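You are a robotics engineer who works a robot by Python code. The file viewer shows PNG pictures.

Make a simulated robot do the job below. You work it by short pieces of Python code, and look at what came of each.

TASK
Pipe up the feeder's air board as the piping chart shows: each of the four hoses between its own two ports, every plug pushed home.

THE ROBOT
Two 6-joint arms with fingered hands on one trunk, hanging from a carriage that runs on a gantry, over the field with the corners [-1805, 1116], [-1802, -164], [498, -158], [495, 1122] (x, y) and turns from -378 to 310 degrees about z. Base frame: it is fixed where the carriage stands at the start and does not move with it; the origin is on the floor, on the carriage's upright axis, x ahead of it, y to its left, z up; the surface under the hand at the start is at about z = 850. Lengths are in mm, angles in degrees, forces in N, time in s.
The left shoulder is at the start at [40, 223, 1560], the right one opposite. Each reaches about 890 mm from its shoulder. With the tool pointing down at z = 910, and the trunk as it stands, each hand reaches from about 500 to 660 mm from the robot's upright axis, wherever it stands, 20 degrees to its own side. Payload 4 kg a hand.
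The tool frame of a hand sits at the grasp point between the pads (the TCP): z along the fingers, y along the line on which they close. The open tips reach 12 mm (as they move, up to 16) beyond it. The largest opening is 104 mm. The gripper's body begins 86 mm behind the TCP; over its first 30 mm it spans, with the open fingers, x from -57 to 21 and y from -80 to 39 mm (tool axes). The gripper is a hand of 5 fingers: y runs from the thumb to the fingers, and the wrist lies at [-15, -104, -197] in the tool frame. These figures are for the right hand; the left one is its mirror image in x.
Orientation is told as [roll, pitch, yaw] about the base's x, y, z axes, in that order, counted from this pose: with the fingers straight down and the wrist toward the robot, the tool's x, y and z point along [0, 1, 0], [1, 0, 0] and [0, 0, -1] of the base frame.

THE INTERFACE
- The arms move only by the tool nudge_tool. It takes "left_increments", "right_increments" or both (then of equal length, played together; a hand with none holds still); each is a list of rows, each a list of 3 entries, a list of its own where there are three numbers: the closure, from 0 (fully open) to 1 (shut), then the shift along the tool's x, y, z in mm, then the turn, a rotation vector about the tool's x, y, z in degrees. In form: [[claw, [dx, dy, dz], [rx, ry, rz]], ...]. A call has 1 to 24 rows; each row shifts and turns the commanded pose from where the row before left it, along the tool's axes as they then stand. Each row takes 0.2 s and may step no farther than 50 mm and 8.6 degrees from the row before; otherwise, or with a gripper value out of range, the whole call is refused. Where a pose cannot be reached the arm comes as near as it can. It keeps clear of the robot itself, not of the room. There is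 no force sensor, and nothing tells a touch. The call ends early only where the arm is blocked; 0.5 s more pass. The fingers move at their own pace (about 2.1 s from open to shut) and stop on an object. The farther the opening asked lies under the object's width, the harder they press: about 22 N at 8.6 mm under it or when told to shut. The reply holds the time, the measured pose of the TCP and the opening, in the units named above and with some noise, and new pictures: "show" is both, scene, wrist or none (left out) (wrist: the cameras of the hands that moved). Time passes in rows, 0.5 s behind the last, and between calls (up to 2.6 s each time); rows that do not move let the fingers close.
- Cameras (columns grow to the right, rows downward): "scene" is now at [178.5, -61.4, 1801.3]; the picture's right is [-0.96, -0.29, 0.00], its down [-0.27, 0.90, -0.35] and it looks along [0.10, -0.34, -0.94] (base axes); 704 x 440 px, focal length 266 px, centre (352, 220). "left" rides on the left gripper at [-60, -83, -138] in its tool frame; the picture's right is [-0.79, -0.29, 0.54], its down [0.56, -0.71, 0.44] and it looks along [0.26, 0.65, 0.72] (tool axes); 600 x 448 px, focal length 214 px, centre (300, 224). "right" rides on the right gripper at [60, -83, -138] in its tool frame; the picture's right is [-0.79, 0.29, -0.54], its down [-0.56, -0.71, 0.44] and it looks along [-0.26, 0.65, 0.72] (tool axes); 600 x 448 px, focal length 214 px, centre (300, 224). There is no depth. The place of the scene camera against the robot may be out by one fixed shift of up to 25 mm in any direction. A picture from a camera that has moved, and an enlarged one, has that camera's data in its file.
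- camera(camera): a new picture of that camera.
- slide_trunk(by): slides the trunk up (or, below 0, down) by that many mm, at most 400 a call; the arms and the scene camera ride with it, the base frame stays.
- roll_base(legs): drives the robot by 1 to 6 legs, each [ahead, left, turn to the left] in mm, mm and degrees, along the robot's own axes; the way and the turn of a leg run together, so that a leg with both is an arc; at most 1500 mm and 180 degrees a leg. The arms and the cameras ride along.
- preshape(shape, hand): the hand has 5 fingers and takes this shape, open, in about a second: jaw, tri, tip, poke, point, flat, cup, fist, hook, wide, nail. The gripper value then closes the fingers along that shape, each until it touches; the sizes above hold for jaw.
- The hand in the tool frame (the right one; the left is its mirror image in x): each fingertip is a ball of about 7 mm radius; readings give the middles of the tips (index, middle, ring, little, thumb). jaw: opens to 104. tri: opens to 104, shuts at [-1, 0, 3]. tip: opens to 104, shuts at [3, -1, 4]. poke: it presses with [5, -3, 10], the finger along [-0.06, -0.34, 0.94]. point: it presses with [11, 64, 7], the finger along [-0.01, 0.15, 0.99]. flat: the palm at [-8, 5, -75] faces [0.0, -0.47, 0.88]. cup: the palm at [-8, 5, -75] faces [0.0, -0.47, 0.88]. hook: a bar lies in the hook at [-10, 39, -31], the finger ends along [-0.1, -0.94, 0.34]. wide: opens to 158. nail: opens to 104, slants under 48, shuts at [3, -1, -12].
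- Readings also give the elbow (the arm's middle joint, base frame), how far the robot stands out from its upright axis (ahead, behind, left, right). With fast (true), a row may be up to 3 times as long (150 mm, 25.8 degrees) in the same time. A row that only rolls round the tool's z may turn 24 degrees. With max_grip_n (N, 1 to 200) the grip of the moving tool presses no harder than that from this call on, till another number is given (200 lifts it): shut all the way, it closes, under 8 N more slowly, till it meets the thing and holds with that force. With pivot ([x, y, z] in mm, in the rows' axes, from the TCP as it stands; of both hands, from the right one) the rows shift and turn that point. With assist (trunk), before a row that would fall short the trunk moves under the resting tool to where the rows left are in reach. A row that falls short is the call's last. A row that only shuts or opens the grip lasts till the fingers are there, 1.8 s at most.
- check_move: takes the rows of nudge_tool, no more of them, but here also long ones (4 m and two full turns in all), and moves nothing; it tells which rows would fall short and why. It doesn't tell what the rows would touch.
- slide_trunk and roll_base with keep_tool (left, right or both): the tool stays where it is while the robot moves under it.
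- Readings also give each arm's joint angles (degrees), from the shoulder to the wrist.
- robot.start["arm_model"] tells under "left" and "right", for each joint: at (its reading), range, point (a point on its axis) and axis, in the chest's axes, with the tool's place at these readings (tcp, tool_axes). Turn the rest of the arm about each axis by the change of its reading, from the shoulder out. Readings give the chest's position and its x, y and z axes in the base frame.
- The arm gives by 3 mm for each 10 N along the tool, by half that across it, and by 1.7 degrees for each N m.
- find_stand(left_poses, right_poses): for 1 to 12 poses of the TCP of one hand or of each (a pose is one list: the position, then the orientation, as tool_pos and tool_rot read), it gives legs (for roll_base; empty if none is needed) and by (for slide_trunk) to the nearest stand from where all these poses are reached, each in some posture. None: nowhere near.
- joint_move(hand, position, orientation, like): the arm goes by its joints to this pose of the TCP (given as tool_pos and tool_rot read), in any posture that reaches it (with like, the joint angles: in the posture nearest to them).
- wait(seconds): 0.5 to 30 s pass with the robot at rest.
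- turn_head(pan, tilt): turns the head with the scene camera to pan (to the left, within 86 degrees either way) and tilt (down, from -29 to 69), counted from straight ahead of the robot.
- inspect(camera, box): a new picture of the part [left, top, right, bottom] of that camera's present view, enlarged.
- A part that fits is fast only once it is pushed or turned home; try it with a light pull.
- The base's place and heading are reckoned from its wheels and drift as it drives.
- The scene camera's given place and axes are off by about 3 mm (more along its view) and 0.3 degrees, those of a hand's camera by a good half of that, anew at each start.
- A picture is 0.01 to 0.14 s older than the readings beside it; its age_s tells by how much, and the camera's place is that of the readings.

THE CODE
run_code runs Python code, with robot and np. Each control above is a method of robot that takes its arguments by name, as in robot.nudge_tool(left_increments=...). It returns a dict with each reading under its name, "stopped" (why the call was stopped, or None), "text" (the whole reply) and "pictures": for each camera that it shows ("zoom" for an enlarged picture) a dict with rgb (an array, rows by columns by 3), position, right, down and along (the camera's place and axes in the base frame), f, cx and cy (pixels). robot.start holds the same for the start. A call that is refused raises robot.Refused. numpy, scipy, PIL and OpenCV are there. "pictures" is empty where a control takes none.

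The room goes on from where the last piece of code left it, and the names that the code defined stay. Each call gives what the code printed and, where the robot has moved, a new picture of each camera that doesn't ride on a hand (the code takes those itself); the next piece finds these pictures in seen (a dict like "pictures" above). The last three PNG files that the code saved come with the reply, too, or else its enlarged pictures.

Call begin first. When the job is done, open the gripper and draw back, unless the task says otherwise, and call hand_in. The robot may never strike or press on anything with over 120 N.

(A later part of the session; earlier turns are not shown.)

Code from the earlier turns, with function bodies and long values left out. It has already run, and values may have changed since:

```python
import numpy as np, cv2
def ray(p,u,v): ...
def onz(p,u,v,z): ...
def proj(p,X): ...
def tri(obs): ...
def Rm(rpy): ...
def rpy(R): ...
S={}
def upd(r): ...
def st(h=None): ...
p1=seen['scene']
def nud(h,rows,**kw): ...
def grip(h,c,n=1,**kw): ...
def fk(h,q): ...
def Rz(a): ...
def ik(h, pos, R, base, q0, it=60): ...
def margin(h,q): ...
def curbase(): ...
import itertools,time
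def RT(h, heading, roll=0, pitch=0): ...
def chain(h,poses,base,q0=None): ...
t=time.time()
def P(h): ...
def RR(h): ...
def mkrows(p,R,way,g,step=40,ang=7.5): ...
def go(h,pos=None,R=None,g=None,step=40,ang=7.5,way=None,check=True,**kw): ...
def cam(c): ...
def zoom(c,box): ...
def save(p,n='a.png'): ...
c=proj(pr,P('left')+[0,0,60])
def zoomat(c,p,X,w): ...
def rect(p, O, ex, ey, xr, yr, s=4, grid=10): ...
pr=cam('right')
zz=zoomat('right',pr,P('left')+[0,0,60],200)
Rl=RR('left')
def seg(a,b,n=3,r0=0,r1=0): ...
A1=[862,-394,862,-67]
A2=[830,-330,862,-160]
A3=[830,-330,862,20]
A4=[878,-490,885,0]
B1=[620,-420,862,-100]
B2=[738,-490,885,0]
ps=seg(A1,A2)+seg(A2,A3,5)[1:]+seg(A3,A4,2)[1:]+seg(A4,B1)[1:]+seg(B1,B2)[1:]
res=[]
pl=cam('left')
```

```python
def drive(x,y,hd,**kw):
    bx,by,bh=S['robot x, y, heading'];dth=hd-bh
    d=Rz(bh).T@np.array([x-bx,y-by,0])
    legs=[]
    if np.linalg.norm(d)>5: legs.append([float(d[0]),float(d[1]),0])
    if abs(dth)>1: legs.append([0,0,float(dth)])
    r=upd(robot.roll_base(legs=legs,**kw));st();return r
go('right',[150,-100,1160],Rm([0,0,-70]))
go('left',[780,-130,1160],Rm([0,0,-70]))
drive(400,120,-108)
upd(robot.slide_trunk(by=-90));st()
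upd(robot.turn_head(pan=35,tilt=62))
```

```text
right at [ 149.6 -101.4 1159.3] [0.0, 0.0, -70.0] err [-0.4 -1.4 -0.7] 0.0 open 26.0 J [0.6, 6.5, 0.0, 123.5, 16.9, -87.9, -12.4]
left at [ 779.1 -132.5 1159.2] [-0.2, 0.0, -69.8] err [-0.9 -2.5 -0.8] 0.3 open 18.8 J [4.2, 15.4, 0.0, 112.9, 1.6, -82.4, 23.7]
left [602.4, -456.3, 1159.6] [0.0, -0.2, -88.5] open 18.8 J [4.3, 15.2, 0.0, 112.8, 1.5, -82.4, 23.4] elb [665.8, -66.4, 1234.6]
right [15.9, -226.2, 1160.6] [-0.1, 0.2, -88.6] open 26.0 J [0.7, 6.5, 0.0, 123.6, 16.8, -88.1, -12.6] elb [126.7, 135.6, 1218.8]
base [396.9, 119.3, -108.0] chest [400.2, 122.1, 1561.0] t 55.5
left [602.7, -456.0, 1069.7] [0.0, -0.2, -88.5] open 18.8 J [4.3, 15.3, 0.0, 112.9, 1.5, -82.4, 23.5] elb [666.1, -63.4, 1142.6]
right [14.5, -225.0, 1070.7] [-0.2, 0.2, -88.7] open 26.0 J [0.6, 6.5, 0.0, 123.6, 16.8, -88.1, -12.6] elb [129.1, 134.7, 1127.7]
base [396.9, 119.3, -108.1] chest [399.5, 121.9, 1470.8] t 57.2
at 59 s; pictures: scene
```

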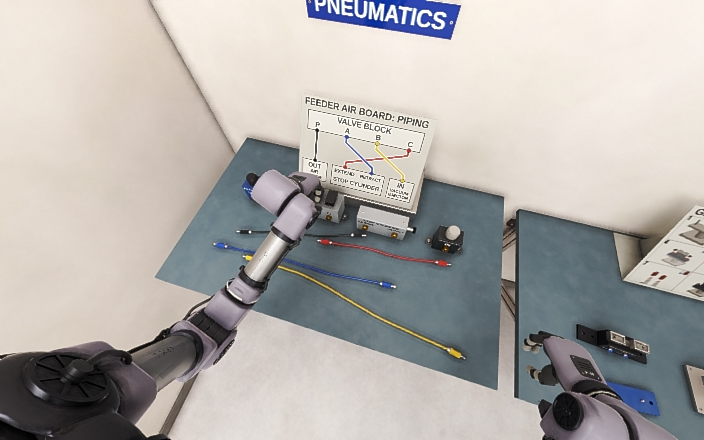

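```python
PORT={'OUT':[878,-508,886],'P':[738,-508,886],'A':[687,-509,886],'B':[637,-510,886],'C':[586,-511,886],'EXT':[451,-511,886],'RET':[346,-511,886],'IN':[170,-512,886]}
go('left',way=[([700,-380,1050],Rm([0,0,-60])),([800,-330,980],Rm([0,0,-10]))],g=0.65)
v1=cam('left');save(v1)
a1=zoomat('left',v1,PORT['OUT'],100);a2=zoomat('left',v1,[865,-392,857],100)
save(np.hstack([a1['rgb'],a2['rgb']]),'b.png')
go('left',[930,-310,960],Rm([0,0,-67]))
v2=cam('left')
b1=zoomat('left',v2,PORT['OUT'],100);b2=zoomat('left',v2,[865,-392,857],100)
save(np.vstack([np.hstack([a1['rgb'],a2['rgb']]),np.hstack([b1['rgb'],b2['rgb']])]),'b.png')
save(np.hstack([v1['rgb'],v2['rgb']]))
```

```text
left at [ 801.3 -331.3  979.4] [0.4, -0.2, -10.1] err [ 1.3 -1.3 -0.6] 0.5 open 33.8 J [-15.0, 29.5, 0.0, 105.9, -7.5, -98.6, 103.2]
Traceback (most recent call last):
  File "code15", line 7, in <module>
    go('left',[930,-310,960],Rm([0,0,-67]))
    ~~^^^^^^^^^^^^^^^^^^^^^^^^^^^^^^^^^^^^^
  File "code10", line 24, in go
    if e>2: raise Exception('offline IK fails at %s %s q=%s e=%.1f'%(p,rpy(Rc),q,e))
            ^^^^^^^^^^^^^^^^^^^^^^^^^^^^^^^^^^^^^^^^^^^^^^^^^^^^^^^^^^^^^^^^^^^^^^^^
Exception: offline IK fails at [ 913.912 -312.662  962.425] [  0.058  -0.002 -59.887] q=[-66.     79.539   0.     95.835 -14.645 -32.625 136.351] e=9.4
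at 61 s; pictures: scene, a.png, b.png
```

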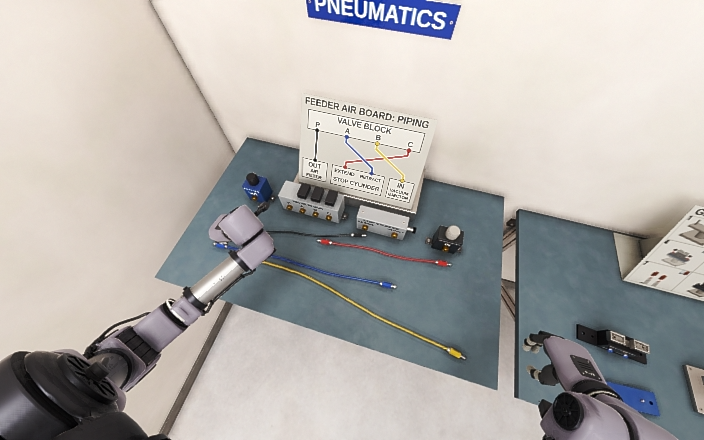

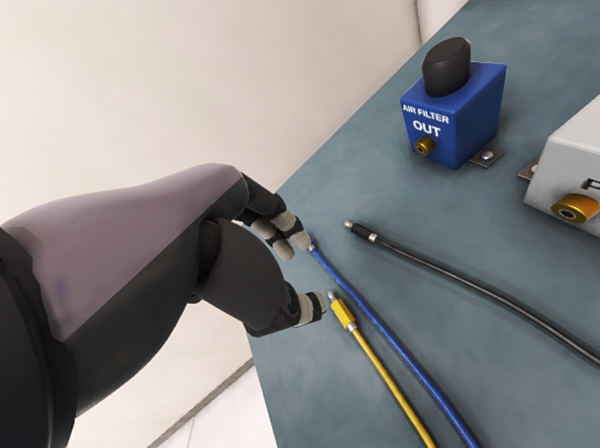

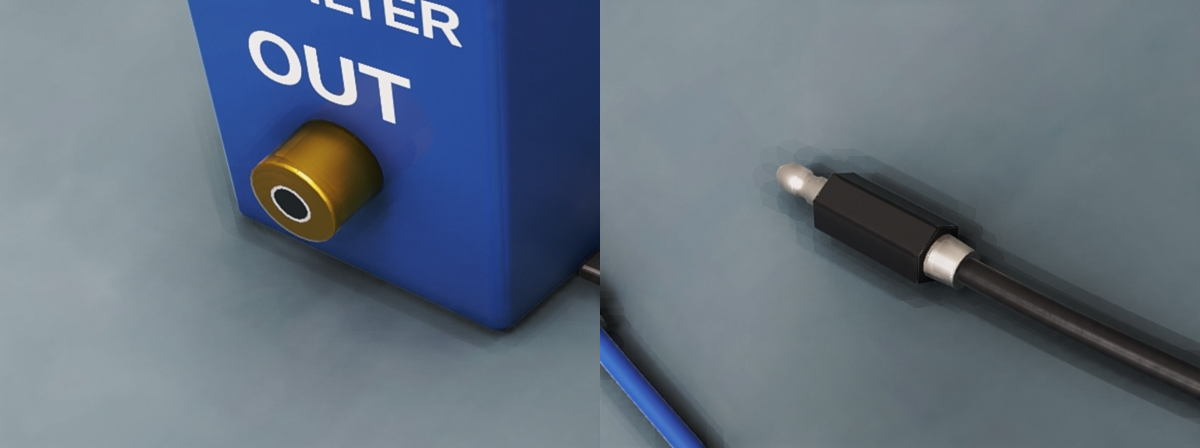

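```python
go('left',[900,-400,960],Rm([0,0,-67]))
v2=cam('left')
b1=zoomat('left',v2,PORT['OUT'],100);b2=zoomat('left',v2,[865,-392,857],100)
save(np.hstack([b1['rgb'],b2['rgb']]),'b.png')
save(v2['rgb'])
```

```text
left at [ 900.1 -399.   961. ] [-0.3, 0.0, -67.2] err [0.1 1.  1. ] 0.4 open 33.8 J [-30.2, 56.6, 0.0, 90.7, 16.2, -37.9, 69.1]
at 63 s; pictures: scene, b.png, a.png
```

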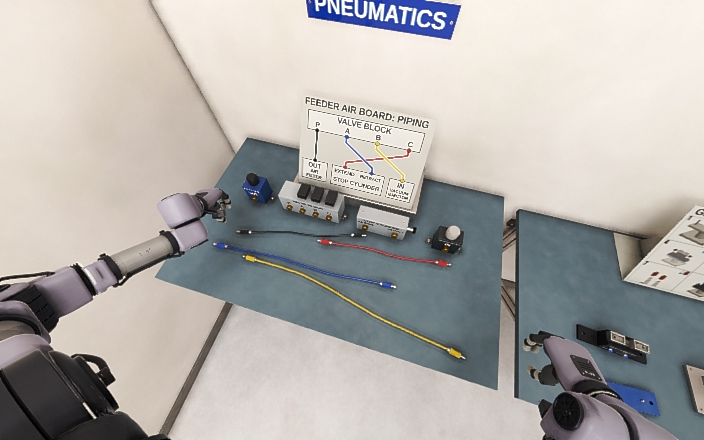

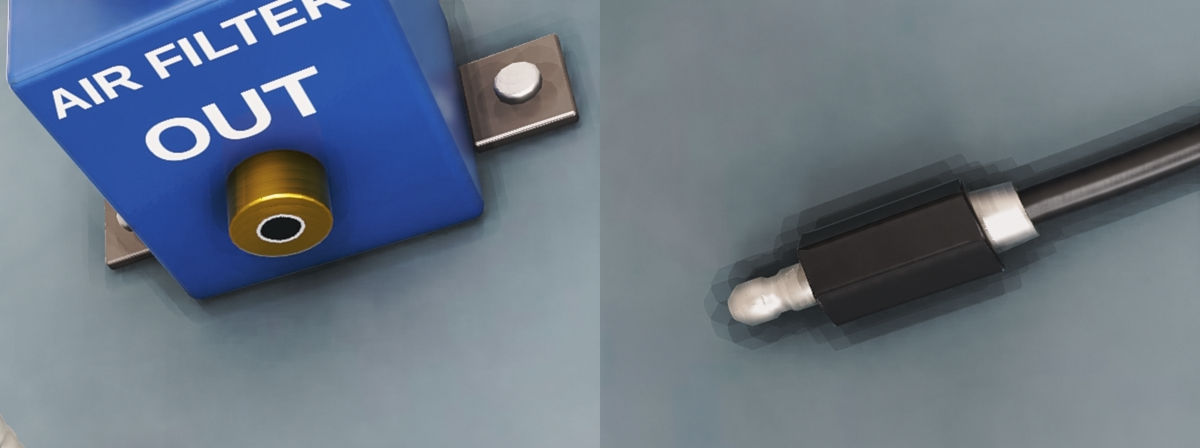

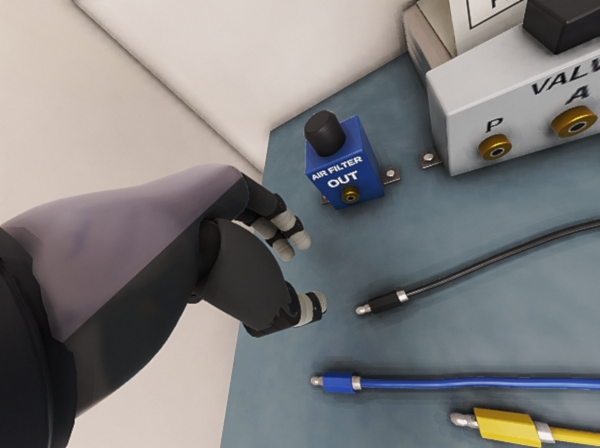

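```python
print('OUT',*tri([(a1,290.5,204),(b1,281.5,228.5)]))
print('ball',*tri([(a2,196,181),(b2,153,302)]))
print('corner',*tri([(a1,505,332),(b1,481,215)]))
print('P',*tri([(v1,567,213.5),(v2,497,152)]))
def top(p,X,z,half=40,s=6,grid=10):
    # picture right = -x, down = +y (as seen from the robot)
    return rect(p,[X[0],X[1],z],[-1,0,0],[0,1,0],(-half,half),(-half,half),s=s,grid=grid)
save(np.hstack([top(a2,[865,-392],857),top(b2,[865,-392],857)]))
```

```text
OUT [ 881.658 -508.765  887.643] [array([-1.3,  6. ]), array([-3.3, -4.6])]
ball [ 892.588 -381.34   857.452] [array([-1.6,  3.3]), array([-2.4, -5.2])]
corner [ 847.8   -523.84   850.716] [array([-1.5,  5. ]), array([-2.7, -3.7])]
P [ 739.258 -509.287  888.105] [array([-0.6,  1.2]), array([-0.7, -0.8])]
at 63 s; pictures: a.png
```

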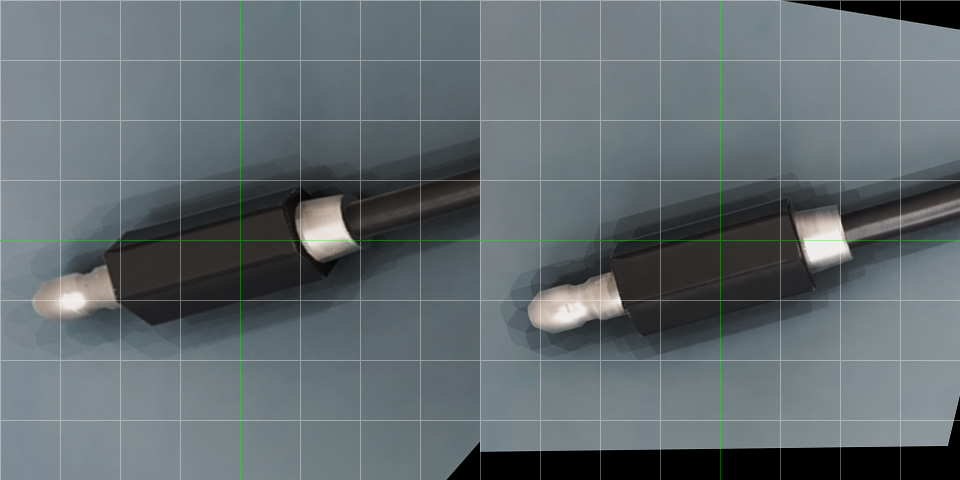

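```python
def dirv(hd): return np.array([np.cos(np.radians(hd)),np.sin(np.radians(hd)),0])
c=np.array([866,-388,857.]);hd=15.6
go('left',c-1.7*dirv(hd)+[0,0,25],Rm([0,0,hd-90]),g=0.68,step=25)
v=cam('left');zz=zoomat('left',v,P('left')+[0,0,-10],130)
save(np.hstack([zz['rgb'][:448],cv2.resize(top(zz,c,857),(448,448))]));print(S['left_fingertips'])
```

```text
left at [ 862.3 -387.1  881.6] [-0.3, -0.1, -73.9] err [-2.1  1.4 -0.4] 0.6 open 31.6 J [-19.8, 39.9, 0.0, 80.1, 12.4, -32.4, 48.4]
[[-8.0, 23.9, 3.9], [9.7, 22.9, 4.3], [25.8, -6.7, -55.9], [42.2, -8.9, -62.1], [0.2, -25.3, 3.0]]
at 65 s; pictures: scene, a.png
```

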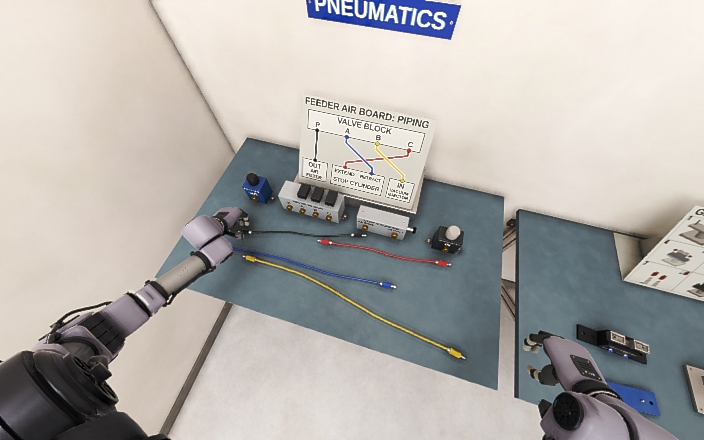

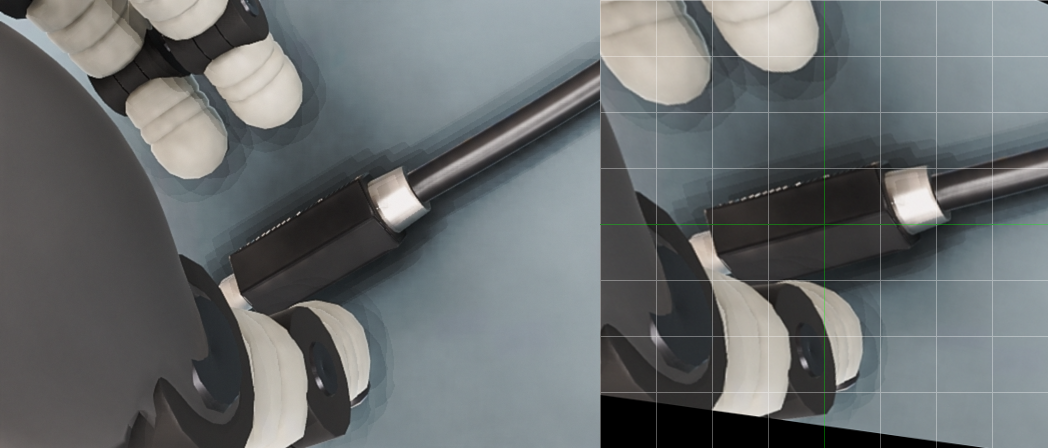

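```python
c=np.array([866.5,-388,857.])
go('left',c-1.7*dirv(hd)+[0,0,8],Rm([0,0,hd-90]),step=10)
go('left',c-1.7*dirv(hd)+[0,0,5],Rm([0,0,hd-90]),step=10)
print(S['left_fingertips'])
grip('left',1.0,n=2)
print(P('left'),S['left_opening'],S['left_fingertips'])
v=cam('left');z_a=zoomat('left',v,P('left')+[0,0,-3],130)
go('left',P('left')+[0,0,25],step=8)
print(S['left_fingertips'])
v=cam('left');z_b=zoomat('left',v,P('left')+[0,0,-3],130)
save(np.hstack([z_a['rgb'],z_b['rgb']]))
```

```text
left at [ 864.7 -390.3  865.2] [0.2, 0.0, -74.5] err [-0.2 -1.8  0.2] 0.2 open 31.6 J [-17.1, 37.8, 0.0, 75.7, 12.8, -30.5, 44.6]
left at [ 866.2 -389.   862.3] [0.2, -0.1, -74.5] err [ 1.3 -0.5  0.3] 0.2 open 31.6 J [-17.0, 37.5, 0.0, 75.1, 12.6, -29.9, 44.4]
[[-7.5, 22.8, 3.5], [9.7, 22.9, 4.3], [25.8, -6.7, -55.9], [42.2, -8.9, -62.1], [0.2, -25.3, 3.0]]
[ 865.1 -389.3  862.2] 7.4 [[-5.5, 9.1, 4.3], [9.6, 8.8, 3.2], [25.6, -6.8, -58.6], [41.9, -8.5, -64.3], [0.2, -14.6, 2.4]]
left at [ 865.5 -388.3  887.7] [0.3, 0.0, -74.4] err [0.4 1.  0.5] 0.2 open 0.0 J [-20.7, 41.0, 0.0, 81.0, 12.9, -32.6, 48.7]
[[-5.5, 3.5, 4.0], [10.1, 3.7, 4.1], [25.8, -6.7, -55.7], [42.4, -10.1, -61.7], [0.3, -8.1, 3.7]]
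at 68 s; pictures: scene, a.png
```

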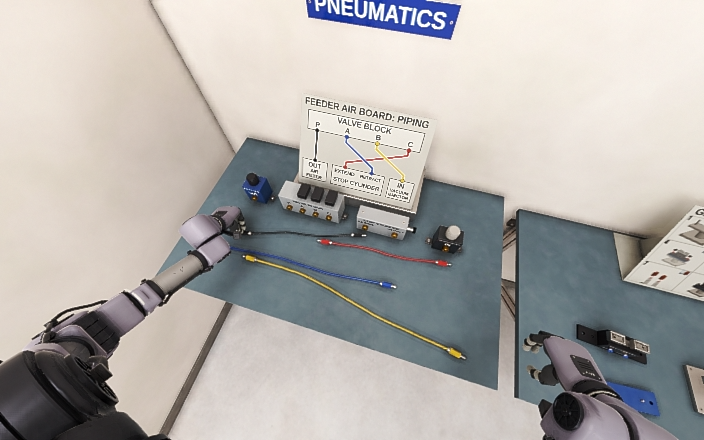

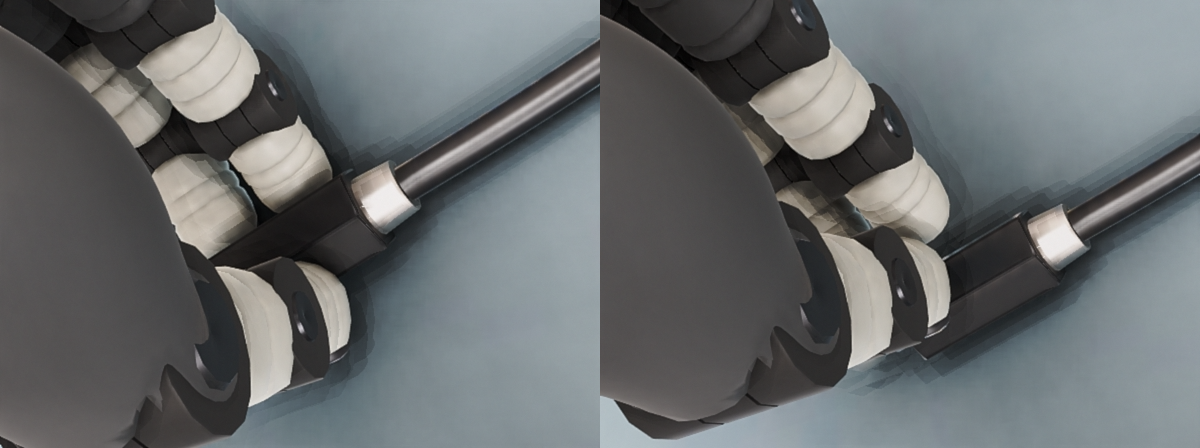

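```python
grip('left',0.68,n=2)
v=cam('left');zz=zoomat('left',v,P('left')+[0,0,-25],130)
save(np.hstack([zz['rgb'][:448],cv2.resize(top(zz,c,857),(448,448))]))
go('left',c-1.7*dirv(hd)+[0,0,7],Rm([0,0,hd-90]),step=10)
for i in range(7):
    nud('left',[[0.68,[0,0,1.0],[0,0,0]]])
    print(i+1,P('left'),S['left_tool_rot'],[S['left_fingertips'][k] for k in (0,1,4)])
```

```text
left at [ 863.8 -388.5  862.6] [-0.3, 0.0, -74.5] err [-1.1 -0.  -1.4] 0.3 open 31.0 J [-17.3, 37.7, 0.0, 75.5, 13.1, -29.8, 44.5]
1 [ 865.  -387.   863.4] [-0.3, 0.1, -74.5] [[-7.7, 24.5, 3.7], [9.6, 23.0, 4.1], [-0.5, -24.7, 2.9]]
2 [ 865.8 -388.9  861.3] [-0.3, 0.1, -74.5] [[-7.7, 24.5, 3.7], [9.6, 23.0, 4.1], [0.3, -23.7, 2.9]]
3 [ 865.8 -388.9  861.3] [-0.4, -0.1, -74.5] [[-7.7, 24.5, 3.7], [10.1, 23.8, 3.9], [0.3, -23.7, 2.9]]
4 [ 864.9 -389.8  861.8] [-0.3, 0.1, -74.5] [[-7.7, 24.5, 3.7], [10.1, 23.8, 3.9], [0.1, -24.9, 3.3]]
5 [ 864.9 -390.1  861.8] [-0.3, 0.1, -74.5] [[-7.7, 24.5, 3.7], [10.1, 23.8, 3.9], [0.1, -24.9, 3.3]]
6 [ 864.9 -390.1  861.7] [-0.3, 0.0, -74.5] [[-7.7, 24.5, 3.7], [10.1, 23.8, 3.9], [0.1, -24.9, 3.3]]
7 [ 864.9 -390.2  861.7] [-0.3, 0.1, -74.6] [[-7.7, 24.5, 3.7], [10.3, 23.2, 4.3], [0.1, -24.9, 3.3]]
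at 75 s; pictures: scene, a.png
```

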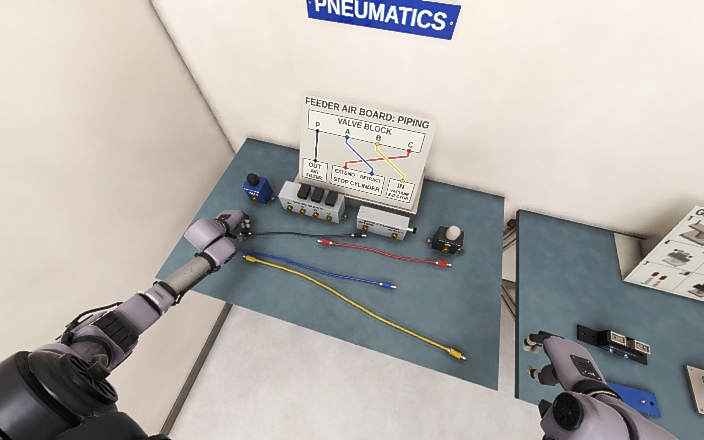

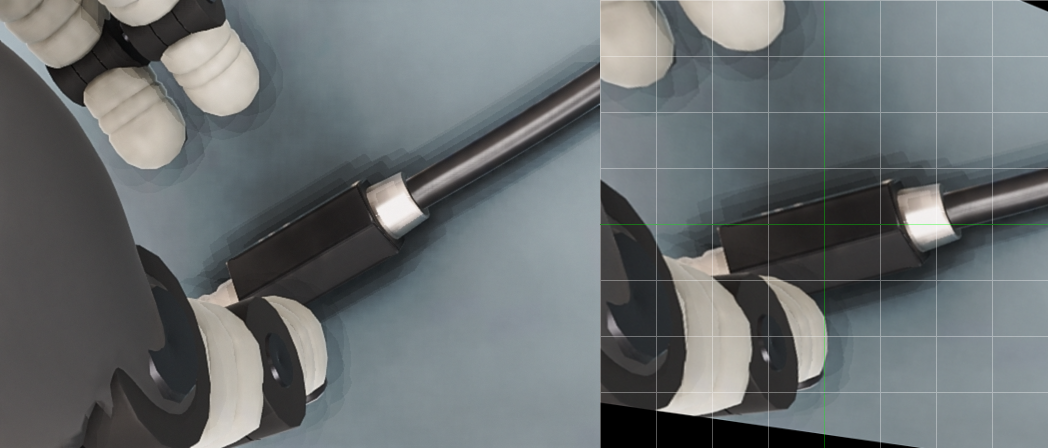

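```python
nud('left',[[0.68,[0,0,-3.5],[0,0,0]]]);print(P('left'))
r=grip('left',1.0,n=1,max_grip_n=6)
for i in range(3):
    print(P('left'),S['left_opening'],[S['left_fingertips'][k] for k in (0,1,4)])
    grip('left',1.0,n=2)
v=cam('left');z_a=zoomat('left',v,P('left')+[0,0,-3],100)
save(z_a)
```

```text
[ 864.3 -388.5  862.2]
[ 863.9 -388.   862.7] 20.5 [[-6.9, 16.5, 4.1], [9.9, 15.6, 4.2], [0.0, -23.3, 4.3]]
[ 864.1 -388.1  862.5] 8.2 [[-6.0, 8.7, 4.4], [10.2, 8.7, 3.2], [1.4, -18.2, 2.8]]
[ 863.9 -388.2  862.5] 8.3 [[-5.9, 7.1, 4.2], [10.2, 8.7, 3.2], [1.4, -18.2, 2.8]]
at 79 s; pictures: scene, a.png
```

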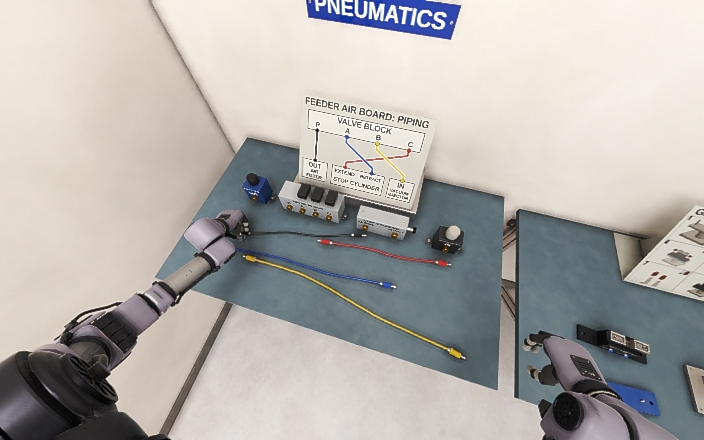

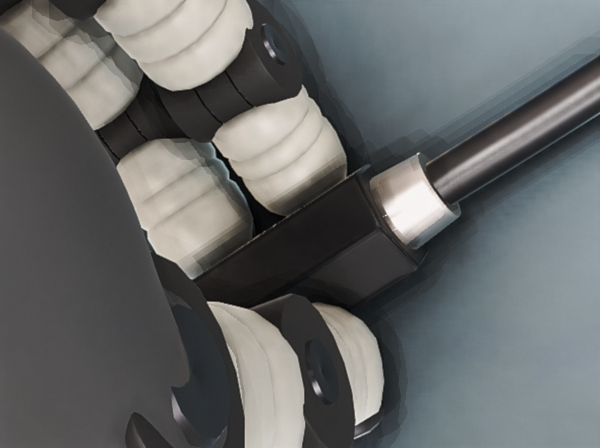

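```python
def ft(h): return [S[h+'_fingertips'][k] for k in (0,1,4)]
for i in range(3):
    nud('left',[[1.0,[0,0,-3],[0,0,0]]]*2);print(P('left'),S['left_opening'],ft('left'))
v=cam('left');z_a=zoomat('left',v,P('left')+[0,0,-3],100)
save(z_a)
```

```text
[ 865.7 -388.   864.7] 8.1 [[-5.2, 8.2, 3.9], [10.2, 9.1, 4.4], [0.9, -16.8, 3.0]]
[ 864.8 -388.3  871.4] 8.1 [[-5.2, 8.2, 3.9], [10.2, 9.1, 4.4], [0.9, -16.8, 3.0]]
[ 865.1 -388.6  878.2] 8.1 [[-5.2, 8.2, 3.9], [10.2, 9.1, 4.4], [0.9, -16.8, 3.0]]
at 81 s; pictures: scene, a.png
```

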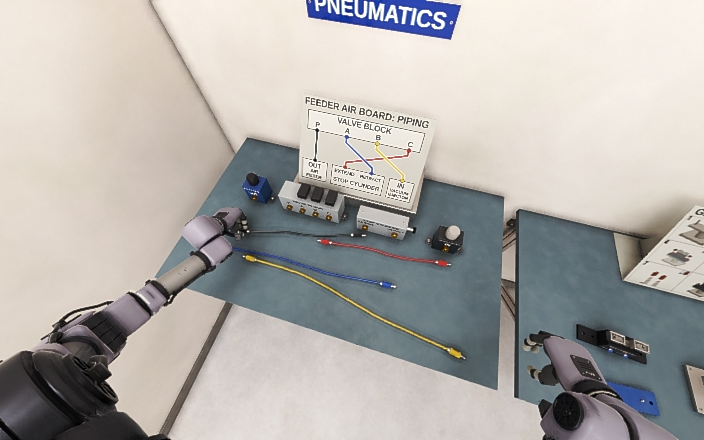

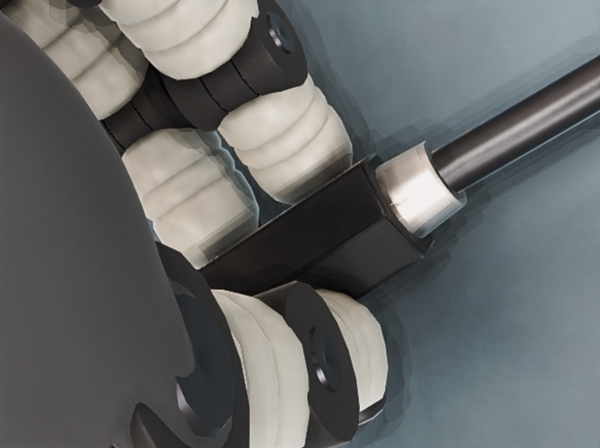

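```python
for pos,rp in [([560,-380,990],[0,-35,-35]),([560,-380,990],[0,-20,-35]),([560,-380,990],[0,-10,-35]),([560,-380,960],[0,0,-35]),([520,-380,960],[0,-20,-20])]:
    q,e,pts=ik('right',pos,Rm(rp),curbase(),S['right_joint angles']);print(q.round(),round(e,1),margin('right',q).round(),pts[3].round(),pts[5].round())
```

```text
[  3. -23.   0.  81.  22. -66. -86.] 318.0 0.0 [ 289.   69. 1156.] [ 183. -213. 1052.]
[  2. -23.   0.  92. -12. -80. -79.] 473.2 0.0 [ 289.   70. 1155.] [ 141. -208. 1140.]
[   4.  -23.    0.   97. -100.  -79.  -80.] 803.0 0.0 [ 286.   60. 1157.] [ 174. -214. 1251.]
[  6. -23.   0.  88. -52. -83. -71.] 613.0 0.0 [ 284.   54. 1158.] [ 152. -228. 1180.]
[ 17. -23.   0.  64.  16. -72. -82.] 258.9 0.0 [ 265.   -4. 1177.] [ 186. -293. 1071.]
at 81 s; pictures: none, as the robot has not moved
```

```python
go('left',way=[([885,-370,880],Rm([0,0,-85])),([905,-360,880],Rm([0,0,-120])),([905,-385,880],Rm([0,0,-150])),([900,-415,875],Rm([0,0,-165]))],step=15,ang=5)
print(ft('left'))
v=cam('left');z_a=zoomat('left',v,P('left')+[0,0,-3],100)
save(np.hstack([v['rgb'],z_a['rgb']]))
zs=zoom('scene',[190,160,410,298]);save(zs,'b.png')
```

```text
Traceback (most recent call last):
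  File "code24", line 2, in <module>
    go('left',way=[([885,-370,880],Rm([0,0,-85])),([905,-360,880],Rm([0,0,-120])),([905,-385,880],Rm([0,0,-150])),([900,-415,875],Rm([0,0,-165]))],step=15,ang=5)
    ~~^^^^^^^^^^^^^^^^^^^^^^^^^^^^^^^^^^^^^^^^^^^^^^^^^^^^^^^^^^^^^^^^^^^^^^^^^^^^^^^^^^^^^^^^^^^^^^^^^^^^^^^^^^^^^^^^^^^^^^^^^^^^^^^^^^^^^^^^^^^^^^^^^^^^^^^^^^^
  File "code10", line 24, in go
    if e>2: raise Exception('offline IK fails at %s %s q=%s e=%.1f'%(p,rpy(Rc),q,e))
            ^^^^^^^^^^^^^^^^^^^^^^^^^^^^^^^^^^^^^^^^^^^^^^^^^^^^^^^^^^^^^^^^^^^^^^^^
Exception: offline IK fails at [ 903.333 -395.     878.333] [   0.    0. -155.] q=[  14.935   47.86     0.      33.766   91.384  -72.642 -104.309] e=26.9
at 81 s; pictures: none, as the robot has not moved
```

```python
for pos,ps in [([860,-385,862],-165),([850,-390,862],-160),([840,-400,862],-160),([860,-400,862],-150),([820,-400,862],-165)]:
    q,e,pts=ik('left',pos,Rm([0,0,ps]),curbase(),S['left_joint angles']);print(pos,ps,q.round(),round(e,1),margin('left',q).round())
go('left',way=[([880,-365,880],Rm([0,0,-85])),([885,-350,880],Rm([0,0,-120])),([865,-370,880],Rm([0,0,-150])),([845,-395,875],Rm([0,0,-160]))],step=15,ang=5)
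print(ft('left'))
v=cam('left');z_a=zoomat('left',v,P('left')+[0,0,-3],100)
save(np.hstack([v['rgb'],z_a['rgb']]))
zs=zoom('scene',[190,160,410,298]);save(zs,'b.png')
```

```text
[860, -385, 862] -165 [  26.   43.    0.   20.   81.  -75. -118.] 3.8 18.0
[850, -390, 862] -160 [  17.   44.    0.   34.   86.  -71. -106.] 0.2 32.0
[840, -400, 862] -160 [  19.   43.    0.   33.   84.  -71. -105.] 0.3 31.0
[860, -400, 862] -150 [ 14.  45.   0.  36.  89. -65. -98.] 0.1 34.0
[820, -400, 862] -165 [  17.   42.    0.   38.   82.  -73. -105.] 0.1 36.0
left at [ 844.5 -393.8  873.9] [-0.4, -0.1, -159.6] err [-0.5  1.2 -1.1] 0.6 open 7.5 J [11.9, 45.3, 0.0, 42.9, 87.8, -70.8, -99.6]
[[-5.2, 8.2, 3.9], [10.1, 7.0, 2.6], [0.9, -16.8, 3.0]]
at 86 s; pictures: scene, a.png, b.png
```

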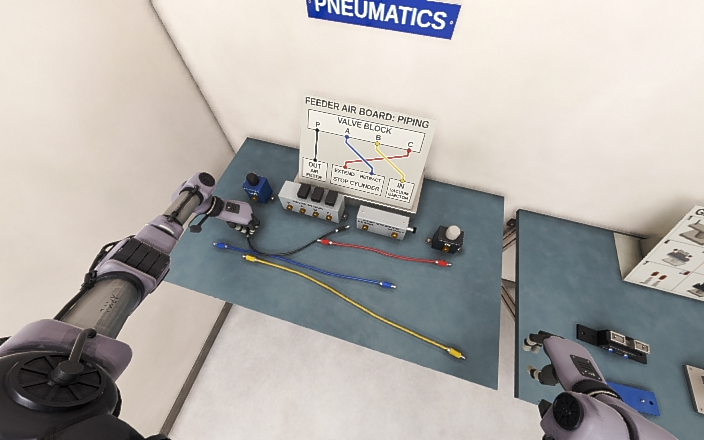

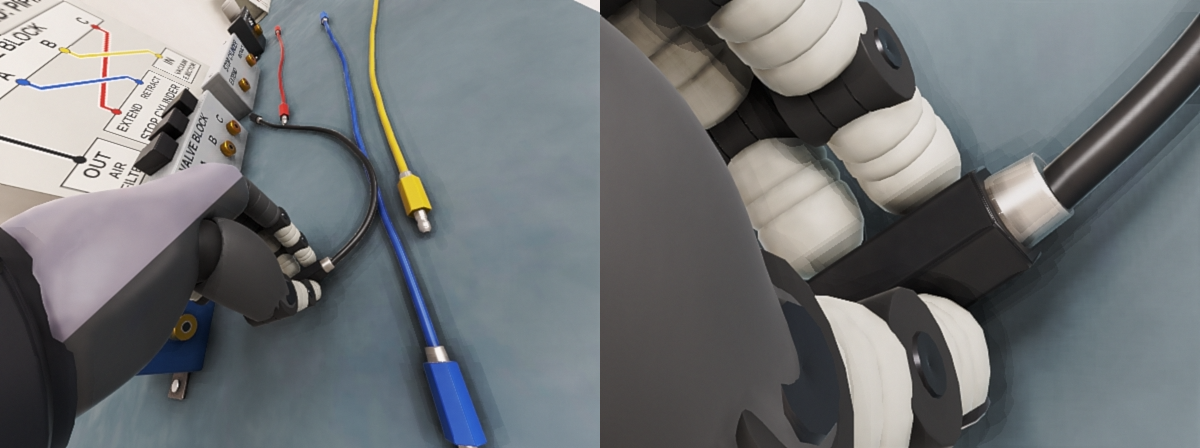

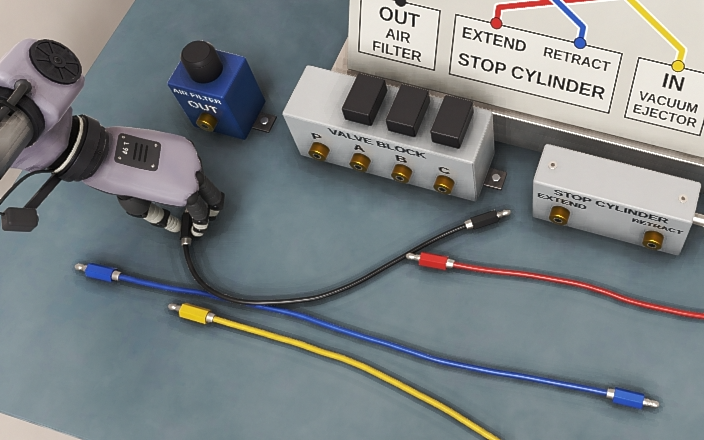

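```python
go('left',[845,-395,862.5],Rm([0,0,-160]),step=5)
nud('left',[[g,[0,0,0],[0,0,0]] for g in (0.9,0.85,0.8,0.75,0.7,0.65,0.65)])
v=cam('left')
go('left',[845,-395,930],step=15)
v2=cam('left')
save(np.hstack([v['rgb'],v2['rgb']]))
zs=zoom('scene',[190,160,410,298]);save(zs,'b.png')
```

```text
left at [ 845.5 -395.9  864.1] [0.2, -0.1, -160.1] err [ 0.5 -0.9  1.6] 0.2 open 7.1 J [16.9, 43.7, 0.0, 34.9, 85.7, -71.4, -105.1]
left at [ 845.1 -395.   930.1] [0.2, 0.0, -160.2] err [0.1 0.  0.1] 0.1 open 34.7 J [-0.6, 53.5, 0.0, 63.3, 95.4, -67.6, -87.4]
at 91 s; pictures: scene, a.png, b.png
```

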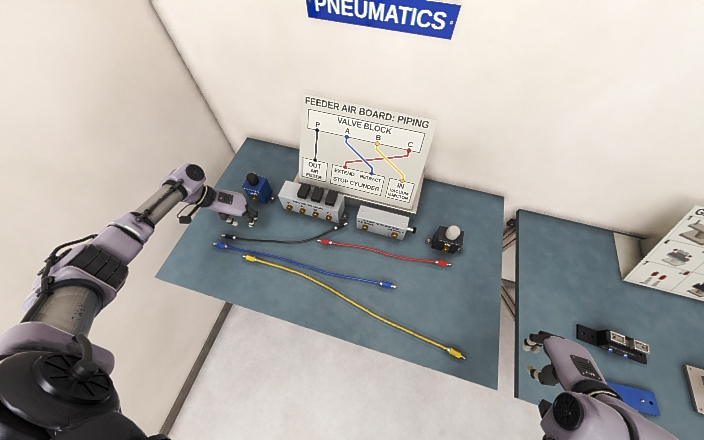

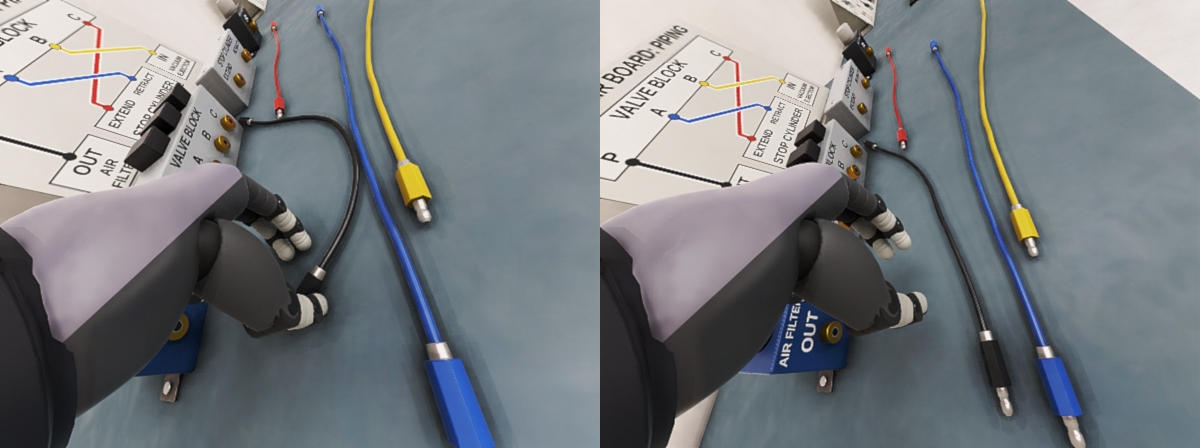

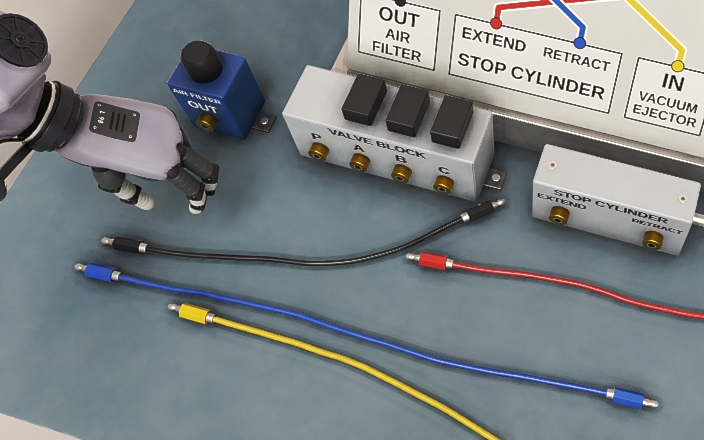

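```python
go('left',way=[([820,-380,1050],Rm([0,0,-120])),([760,-300,1120],Rm([0,0,-80]))])
def chain2(h,poses,base,q0):
    o=chain(h,poses,base,q0)
    return o
t=time.time()
jobsR=[('blkL',[915,-350,862],5,[881,-490,887],35),('redL',[572,-438,862],0,[586,-490,887],15),('blueL',[920,-311,862],5,[687,-490,887],20),('yelL',[798,-306,862],0,[637,-490,887],8)]
allres={}
for name,pick,hd,port,roll in jobsR:
  res=[]
  for by,bh,cz in itertools.product([-100,-30,40,110],[-50,-35,-20,-5,10],[1400,1470,1540]):
    base=(492,by,bh,cz)
    ps=[(np.array(pick)+(np.array(port)-pick)*s,RT('right',hd+(-90-hd)*s,roll*s)) for s in (0,.5,1)]
    o=chain('right',ps,base,[10,0,0,70,-30,-55,70])
    if o: res.append((min(x[1] for x in o),base,o[0][0].round(),o[-1][0].round()))
  res.sort(key=lambda x:-x[0]);print(name,len(res));allres[name]=res
  for x in res[:8]: print('  ',round(x[0]),*x[1:])
print(time.time()-t)
```

```text
Traceback (most recent call last):
  File "code27", line 2, in <module>
    go('left',way=[([820,-380,1050],Rm([0,0,-120])),([760,-300,1120],Rm([0,0,-80]))])
    ~~^^^^^^^^^^^^^^^^^^^^^^^^^^^^^^^^^^^^^^^^^^^^^^^^^^^^^^^^^^^^^^^^^^^^^^^^^^^^^^^
  File "code10", line 24, in go
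    if e>2: raise Exception('offline IK fails at %s %s q=%s e=%.1f'%(p,rpy(Rc),q,e))
            ^^^^^^^^^^^^^^^^^^^^^^^^^^^^^^^^^^^^^^^^^^^^^^^^^^^^^^^^^^^^^^^^^^^^^^^^
Exception: offline IK fails at [ 824.183 -382.5   1030.017] [   0.033   -0.01  -126.7  ] q=[-52.392 103.163   0.     86.359 164.    -16.718 -92.948] e=73.8
at 91 s; pictures: none, as the robot has not moved
```

```python
go('left',way=[([800,-420,990],Rm([0,0,-140])),([700,-440,1080],Rm([0,0,-100])),([680,-340,1130],Rm([0,0,-90]))])
t=time.time()
jobsR=[('blkL',[915,-350,862],5,[881,-490,887],35),('redL',[572,-438,862],0,[586,-490,887],15),('blueL',[920,-311,862],5,[687,-490,887],20),('yelL',[798,-306,862],0,[637,-490,887],8)]
allres={}
for name,pick,hd,port,roll in jobsR:
  res=[]
  for by,bh,cz in itertools.product([-100,-30,40,110],[-50,-35,-20,-5,10],[1400,1470,1540]):
    base=(492,by,bh,cz)
    ps=[(np.array(pick)+(np.array(port)-pick)*s,RT('right',hd+(-90-hd)*s,roll*s)) for s in (0,.5,1)]
    o=chain('right',ps,base,[10,0,0,70,-30,-55,70])
    if o: res.append((min(x[1] for x in o),base,o[0][0].round(),o[-1][0].round()))
  res.sort(key=lambda x:-x[0]);print(name,len(res));allres[name]=res
  for x in res[:8]: print('  ',round(x[0]),*x[1:])
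print(time.time()-t)
```

```text
Traceback (most recent call last):
  File "code28", line 2, in <module>
    go('left',way=[([800,-420,990],Rm([0,0,-140])),([700,-440,1080],Rm([0,0,-100])),([680,-340,1130],Rm([0,0,-90]))])
    ~~^^^^^^^^^^^^^^^^^^^^^^^^^^^^^^^^^^^^^^^^^^^^^^^^^^^^^^^^^^^^^^^^^^^^^^^^^^^^^^^^^^^^^^^^^^^^^^^^^^^^^^^^^^^^^^^
  File "code10", line 24, in go
    if e>2: raise Exception('offline IK fails at %s %s q=%s e=%.1f'%(p,rpy(Rc),q,e))
            ^^^^^^^^^^^^^^^^^^^^^^^^^^^^^^^^^^^^^^^^^^^^^^^^^^^^^^^^^^^^^^^^^^^^^^^^
Exception: offline IK fails at [ 686.667 -373.333 1113.333] [  0.      0.    -93.333] q=[-39.229  79.822   0.    132.341  17.71  -53.564  77.868] e=21.1
at 91 s; pictures: none, as the robot has not moved
```

```python
go('left',way=[([760,-430,960],Rm([0,0,-130])),([620,-440,1060],Rm([0,0,-100]))])
t=time.time()
jobsR=[('blkL',[915,-350,862],5,[881,-490,887],35),('redL',[572,-438,862],0,[586,-490,887],15),('blueL',[920,-311,862],5,[687,-490,887],20),('yelL',[798,-306,862],0,[637,-490,887],8)]
allres={}
for name,pick,hd,port,roll in jobsR:
  res=[]
  for by,bh,cz in itertools.product([-100,-30,40,110],[-50,-35,-20,-5,10],[1400,1470,1540]):
    base=(492,by,bh,cz)
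    ps=[(np.array(pick)+(np.array(port)-pick)*s,RT('right',hd+(-90-hd)*s,roll*s)) for s in (0,.5,1)]
    o=chain('right',ps,base,[10,0,0,70,-30,-55,70])
    if o: res.append((min(x[1] for x in o),base,o[0][0].round(),o[-1][0].round()))
  res.sort(key=lambda x:-x[0]);print(name,len(res));allres[name]=res
  for x in res[:8]: print('  ',round(x[0]),*x[1:])
print(time.time()-t)
```

```text
left at [ 620.  -438.5 1058.5] [0.1, -0.3, -99.9] err [ 0.   1.5 -1.5] 0.3 open 34.7 J [-2.4, 24.7, 0.0, 116.0, 14.4, -75.9, 18.8]
blkL 14
   18 (492, 110, -5, 1540) [ 17.   5.   0.  38. -40. -55. 102.] [ 27.  26.   0.  29.  25. -63. 150.]
   16 (492, 110, -20, 1470) [ 24.  -7.   0.  43. -47. -60.  89.] [ 39.  13.   0.  33.  10. -75. 149.]
   15 (492, 110, -20, 1400) [ 20.  -8.   0.  62. -44. -72.  77.] [ 33.  15.   0.  57.  12. -92. 152.]
   12 (492, 110, -5, 1470) [ 11.   5.   0.  63. -33. -69.  90.] [ 14.  31.   0.  61.  30. -81. 160.]
   10 (492, 40, -20, 1470) [ 19. -13.   0.  48. -54. -64.  92.] [ 27.   8.   0.  55.   6. -84. 156.]
   10 (492, 40, -5, 1540) [ 14.  -2.   0.  43. -45. -60. 105.] [ 14.  21.   0.  55.  21. -73. 162.]
   9 (492, 110, 10, 1540) [  1.  16.   0.  56. -24. -62. 107.] [ -2.  40.   0.  53.  47. -63. 163.]
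   7 (492, 40, -20, 1400) [ 17. -16.   0.  65. -52. -73.  80.] [ 25.   9.   0.  71.   8. -98. 157.]
redL 28
   30 (492, 110, -35, 1540) [ -6.   7.   0.  67. -35. -45.  78.] [ 20.  11.   0.  47.  -4. -84. 140.]
   23 (492, 40, -35, 1540) [-13.  -0.   0.  74. -43. -46.  81.] [  9.   6.   0.  64.  -7. -91. 144.]
   21 (492, 110, -20, 1540) [-20.  16.   0.  75. -28. -49.  95.] [  0.  26.   0.  66.  17. -88. 151.]
   17 (492, 110, -50, 1470) [  2.  -5.   0.  75. -36. -52.  55.] [ 31.  -2.   0.  45. -18. -91. 133.]
   16 (492, -30, -35, 1540) [-19.  -7.   0.  78. -53. -46.  85.] [  1.  -0.   0.  75. -13. -94. 146.]
   15 (492, 110, -20, 1470) [-27.  21.   0.  94. -21. -61.  90.] [  -6.   32.    0.   85.   24. -100.  157.]
   15 (492, 40, -20, 1540) [-25.   8.   0.  81. -37. -51.  97.] [ -7.  20.   0.  79.  12. -93. 157.]
   15 (492, 110, -35, 1470) [-11.   8.   0.  86. -28. -58.  69.] [  15.   13.    0.   68.   -1. -100.  140.]
blueL 8
   13 (492, 110, -20, 1470) [ 22. -10.   0.  44. -51. -62.  91.] [  9.  24.   0.  73.  16. -98. 153.]
   9 (492, 110, -5, 1540) [ 16.   1.   0.  40. -43. -57. 104.] [ -8.  35.   0.  68.  34. -81. 163.]
   7 (492, 40, -20, 1540) [ 32. -14.   0.   9. -67. -52. 120.] [  6.  14.   0.  68.   8. -90. 155.]
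   6 (492, 40, -20, 1470) [ 19. -17.   0.  47. -58. -65.  95.] [   2.   18.    0.   85.   11. -103.  158.]
   5 (492, 110, -20, 1400) [ 19. -13.   0.  63. -49. -72.  79.] [   7.   29.    0.   87.   22. -110.  157.]
   4 (492, -30, -20, 1540) [ 31. -19.   0.   7. -71. -56. 126.] [ -0.   7.   0.  77.   1. -93. 159.]
   1 (492, 40, -5, 1540) [ 14.  -5.   0.  43. -49. -61. 107.] [-14.  30.   0.  81.  28. -85. 171.]
   0 (492, 110, -35, 1470) [ 43. -19.   0.   2. -69. -50. 110.] [ 28.   7.   0.  52.  -5. -93. 141.]
yelL 10
   15 (492, 110, -20, 1540) [  6.  -8.   0.  54. -52. -58.  99.] [ 16.  19.   0.  47.   5. -90. 149.]
   10 (492, 110, -5, 1540) [ -5.   2.   0.  67. -40. -65. 104.] [ -7.  34.   0.  65.  29. -90. 162.]
   9 (492, 110, -20, 1470) [  1. -10.   0.  73. -49. -68.  86.] [   9.   23.    0.   70.   10. -106.  151.]
   9 (492, 40, -20, 1540) [  2. -14.   0.  55. -60. -59. 103.] [  6.  14.   0.  64.   2. -97. 155.]
   4 (492, 40, -20, 1470) [ -2. -18.   0.  74. -58. -67.  89.] [   2.   17.    0.   82.    6. -111.  156.]
   3 (492, 110, -35, 1470) [  9. -20.   0.  59. -60. -60.  83.] [ 28.   7.   0.  48. -12. -99. 141.]
   2 (492, 40, -5, 1540) [ -6.  -6.   0.  68. -48. -66. 106.] [-13.  29.   0.  78.  25. -95. 170.]
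   2 (492, -30, -20, 1540) [ -0. -21.   0.  54. -69. -61. 109.] [  -0.    7.    0.   74.   -3. -101.  158.]
10.022581100463867
at 93 s; pictures: scene
```

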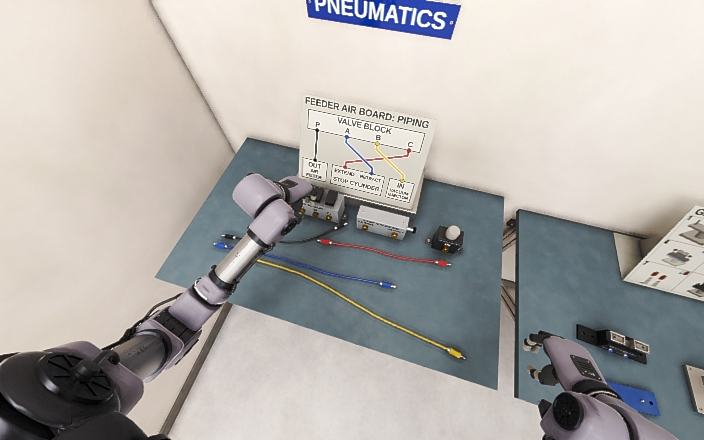

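```python
def rel(p,yaw):
    b=curbase();return Rz(b[2])@np.array(p,float)+[b[0],b[1],b[3]],Rm([0,0,yaw+b[2]])
drive(400,300,-108)
print(robot.check_move(left_increments=mkrows(P('left'),RR('left'),[rel([306,411,-463],0)],0.65))['text'])
```

```text
left [623.3, -259.7, 1059.7] [0.2, -0.2, -99.9] open 34.7 J [-2.1, 24.7, 0.0, 115.8, 14.7, -76.1, 18.5] elb [733.3, 133.6, 1155.5]
right [17.7, -47.5, 1070.2] [-0.2, 0.3, -88.6] open 26.0 J [0.7, 6.5, 0.0, 123.5, 16.8, -88.1, -12.6] elb [129.8, 309.5, 1129.8]
base [403.2, 297.8, -108.0] chest [402.5, 302.0, 1470.0] t 95.2
every row is in reach
left fingertips at the last pose, as now bent (base frame): [[683.0, -138.0, 1001.0], [700.0, -145.0, 1002.0], [725.0, -118.0, 1062.0], [741.0, -121.0, 1068.0], [707.0, -91.0, 1003.0]]
at 95 s; pictures: scene
```

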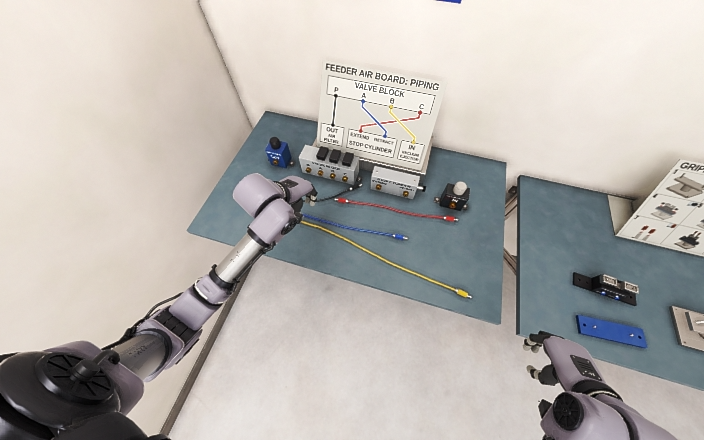

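```python
go('left',way=[rel([400,270,-430],0),rel([350,260,-450],0)])
print(S['stands out'],S['left_elbow'])
drive(400,300,-18)
drive(492,115,-18)
print(S['stands out'])
upd(robot.turn_head(pan=-50,tilt=62))
```

```text
left at [ 540.8 -110.7 1020.2] [0.0, -0.1, -108.0] err [-0.8  0.5  0.2] 0.1 open 34.7 J [-20.5, -3.8, 0.0, 131.2, -2.0, -73.7, -2.5]
[511.0, 115.0, 322.0, 349.0] [607.1, 289.6, 1138.2]
left [814.4, 440.8, 1019.3] [-0.2, 0.1, -17.9] open 34.7 J [-20.4, -3.6, 0.0, 131.2, -1.9, -73.8, -2.4] elb [415.2, 509.0, 1137.0]
right [751.9, -82.5, 1070.0] [-0.2, 0.2, 1.6] open 26.0 J [0.7, 6.4, 0.0, 123.5, 16.7, -88.2, -12.7] elb [393.8, 32.5, 1129.4]
base [401.7, 302.9, -18.0] chest [402.5, 302.0, 1470.0] t 100.8
left [906.4, 251.8, 1020.3] [-0.2, 0.2, -17.9] open 34.7 J [-20.4, -3.7, 0.0, 131.2, -1.9, -73.9, -2.5] elb [505.5, 321.2, 1138.4]
right [841.8, -272.1, 1070.4] [-0.2, 0.1, 1.6] open 26.0 J [0.7, 6.5, 0.0, 123.5, 16.8, -88.1, -12.6] elb [483.2, -157.2, 1127.3]
base [495.7, 113.5, -17.9] chest [492.2, 112.7, 1469.7] t 102.7
[511.0, 115.0, 322.0, 349.0]
at 105 s; pictures: scene
```

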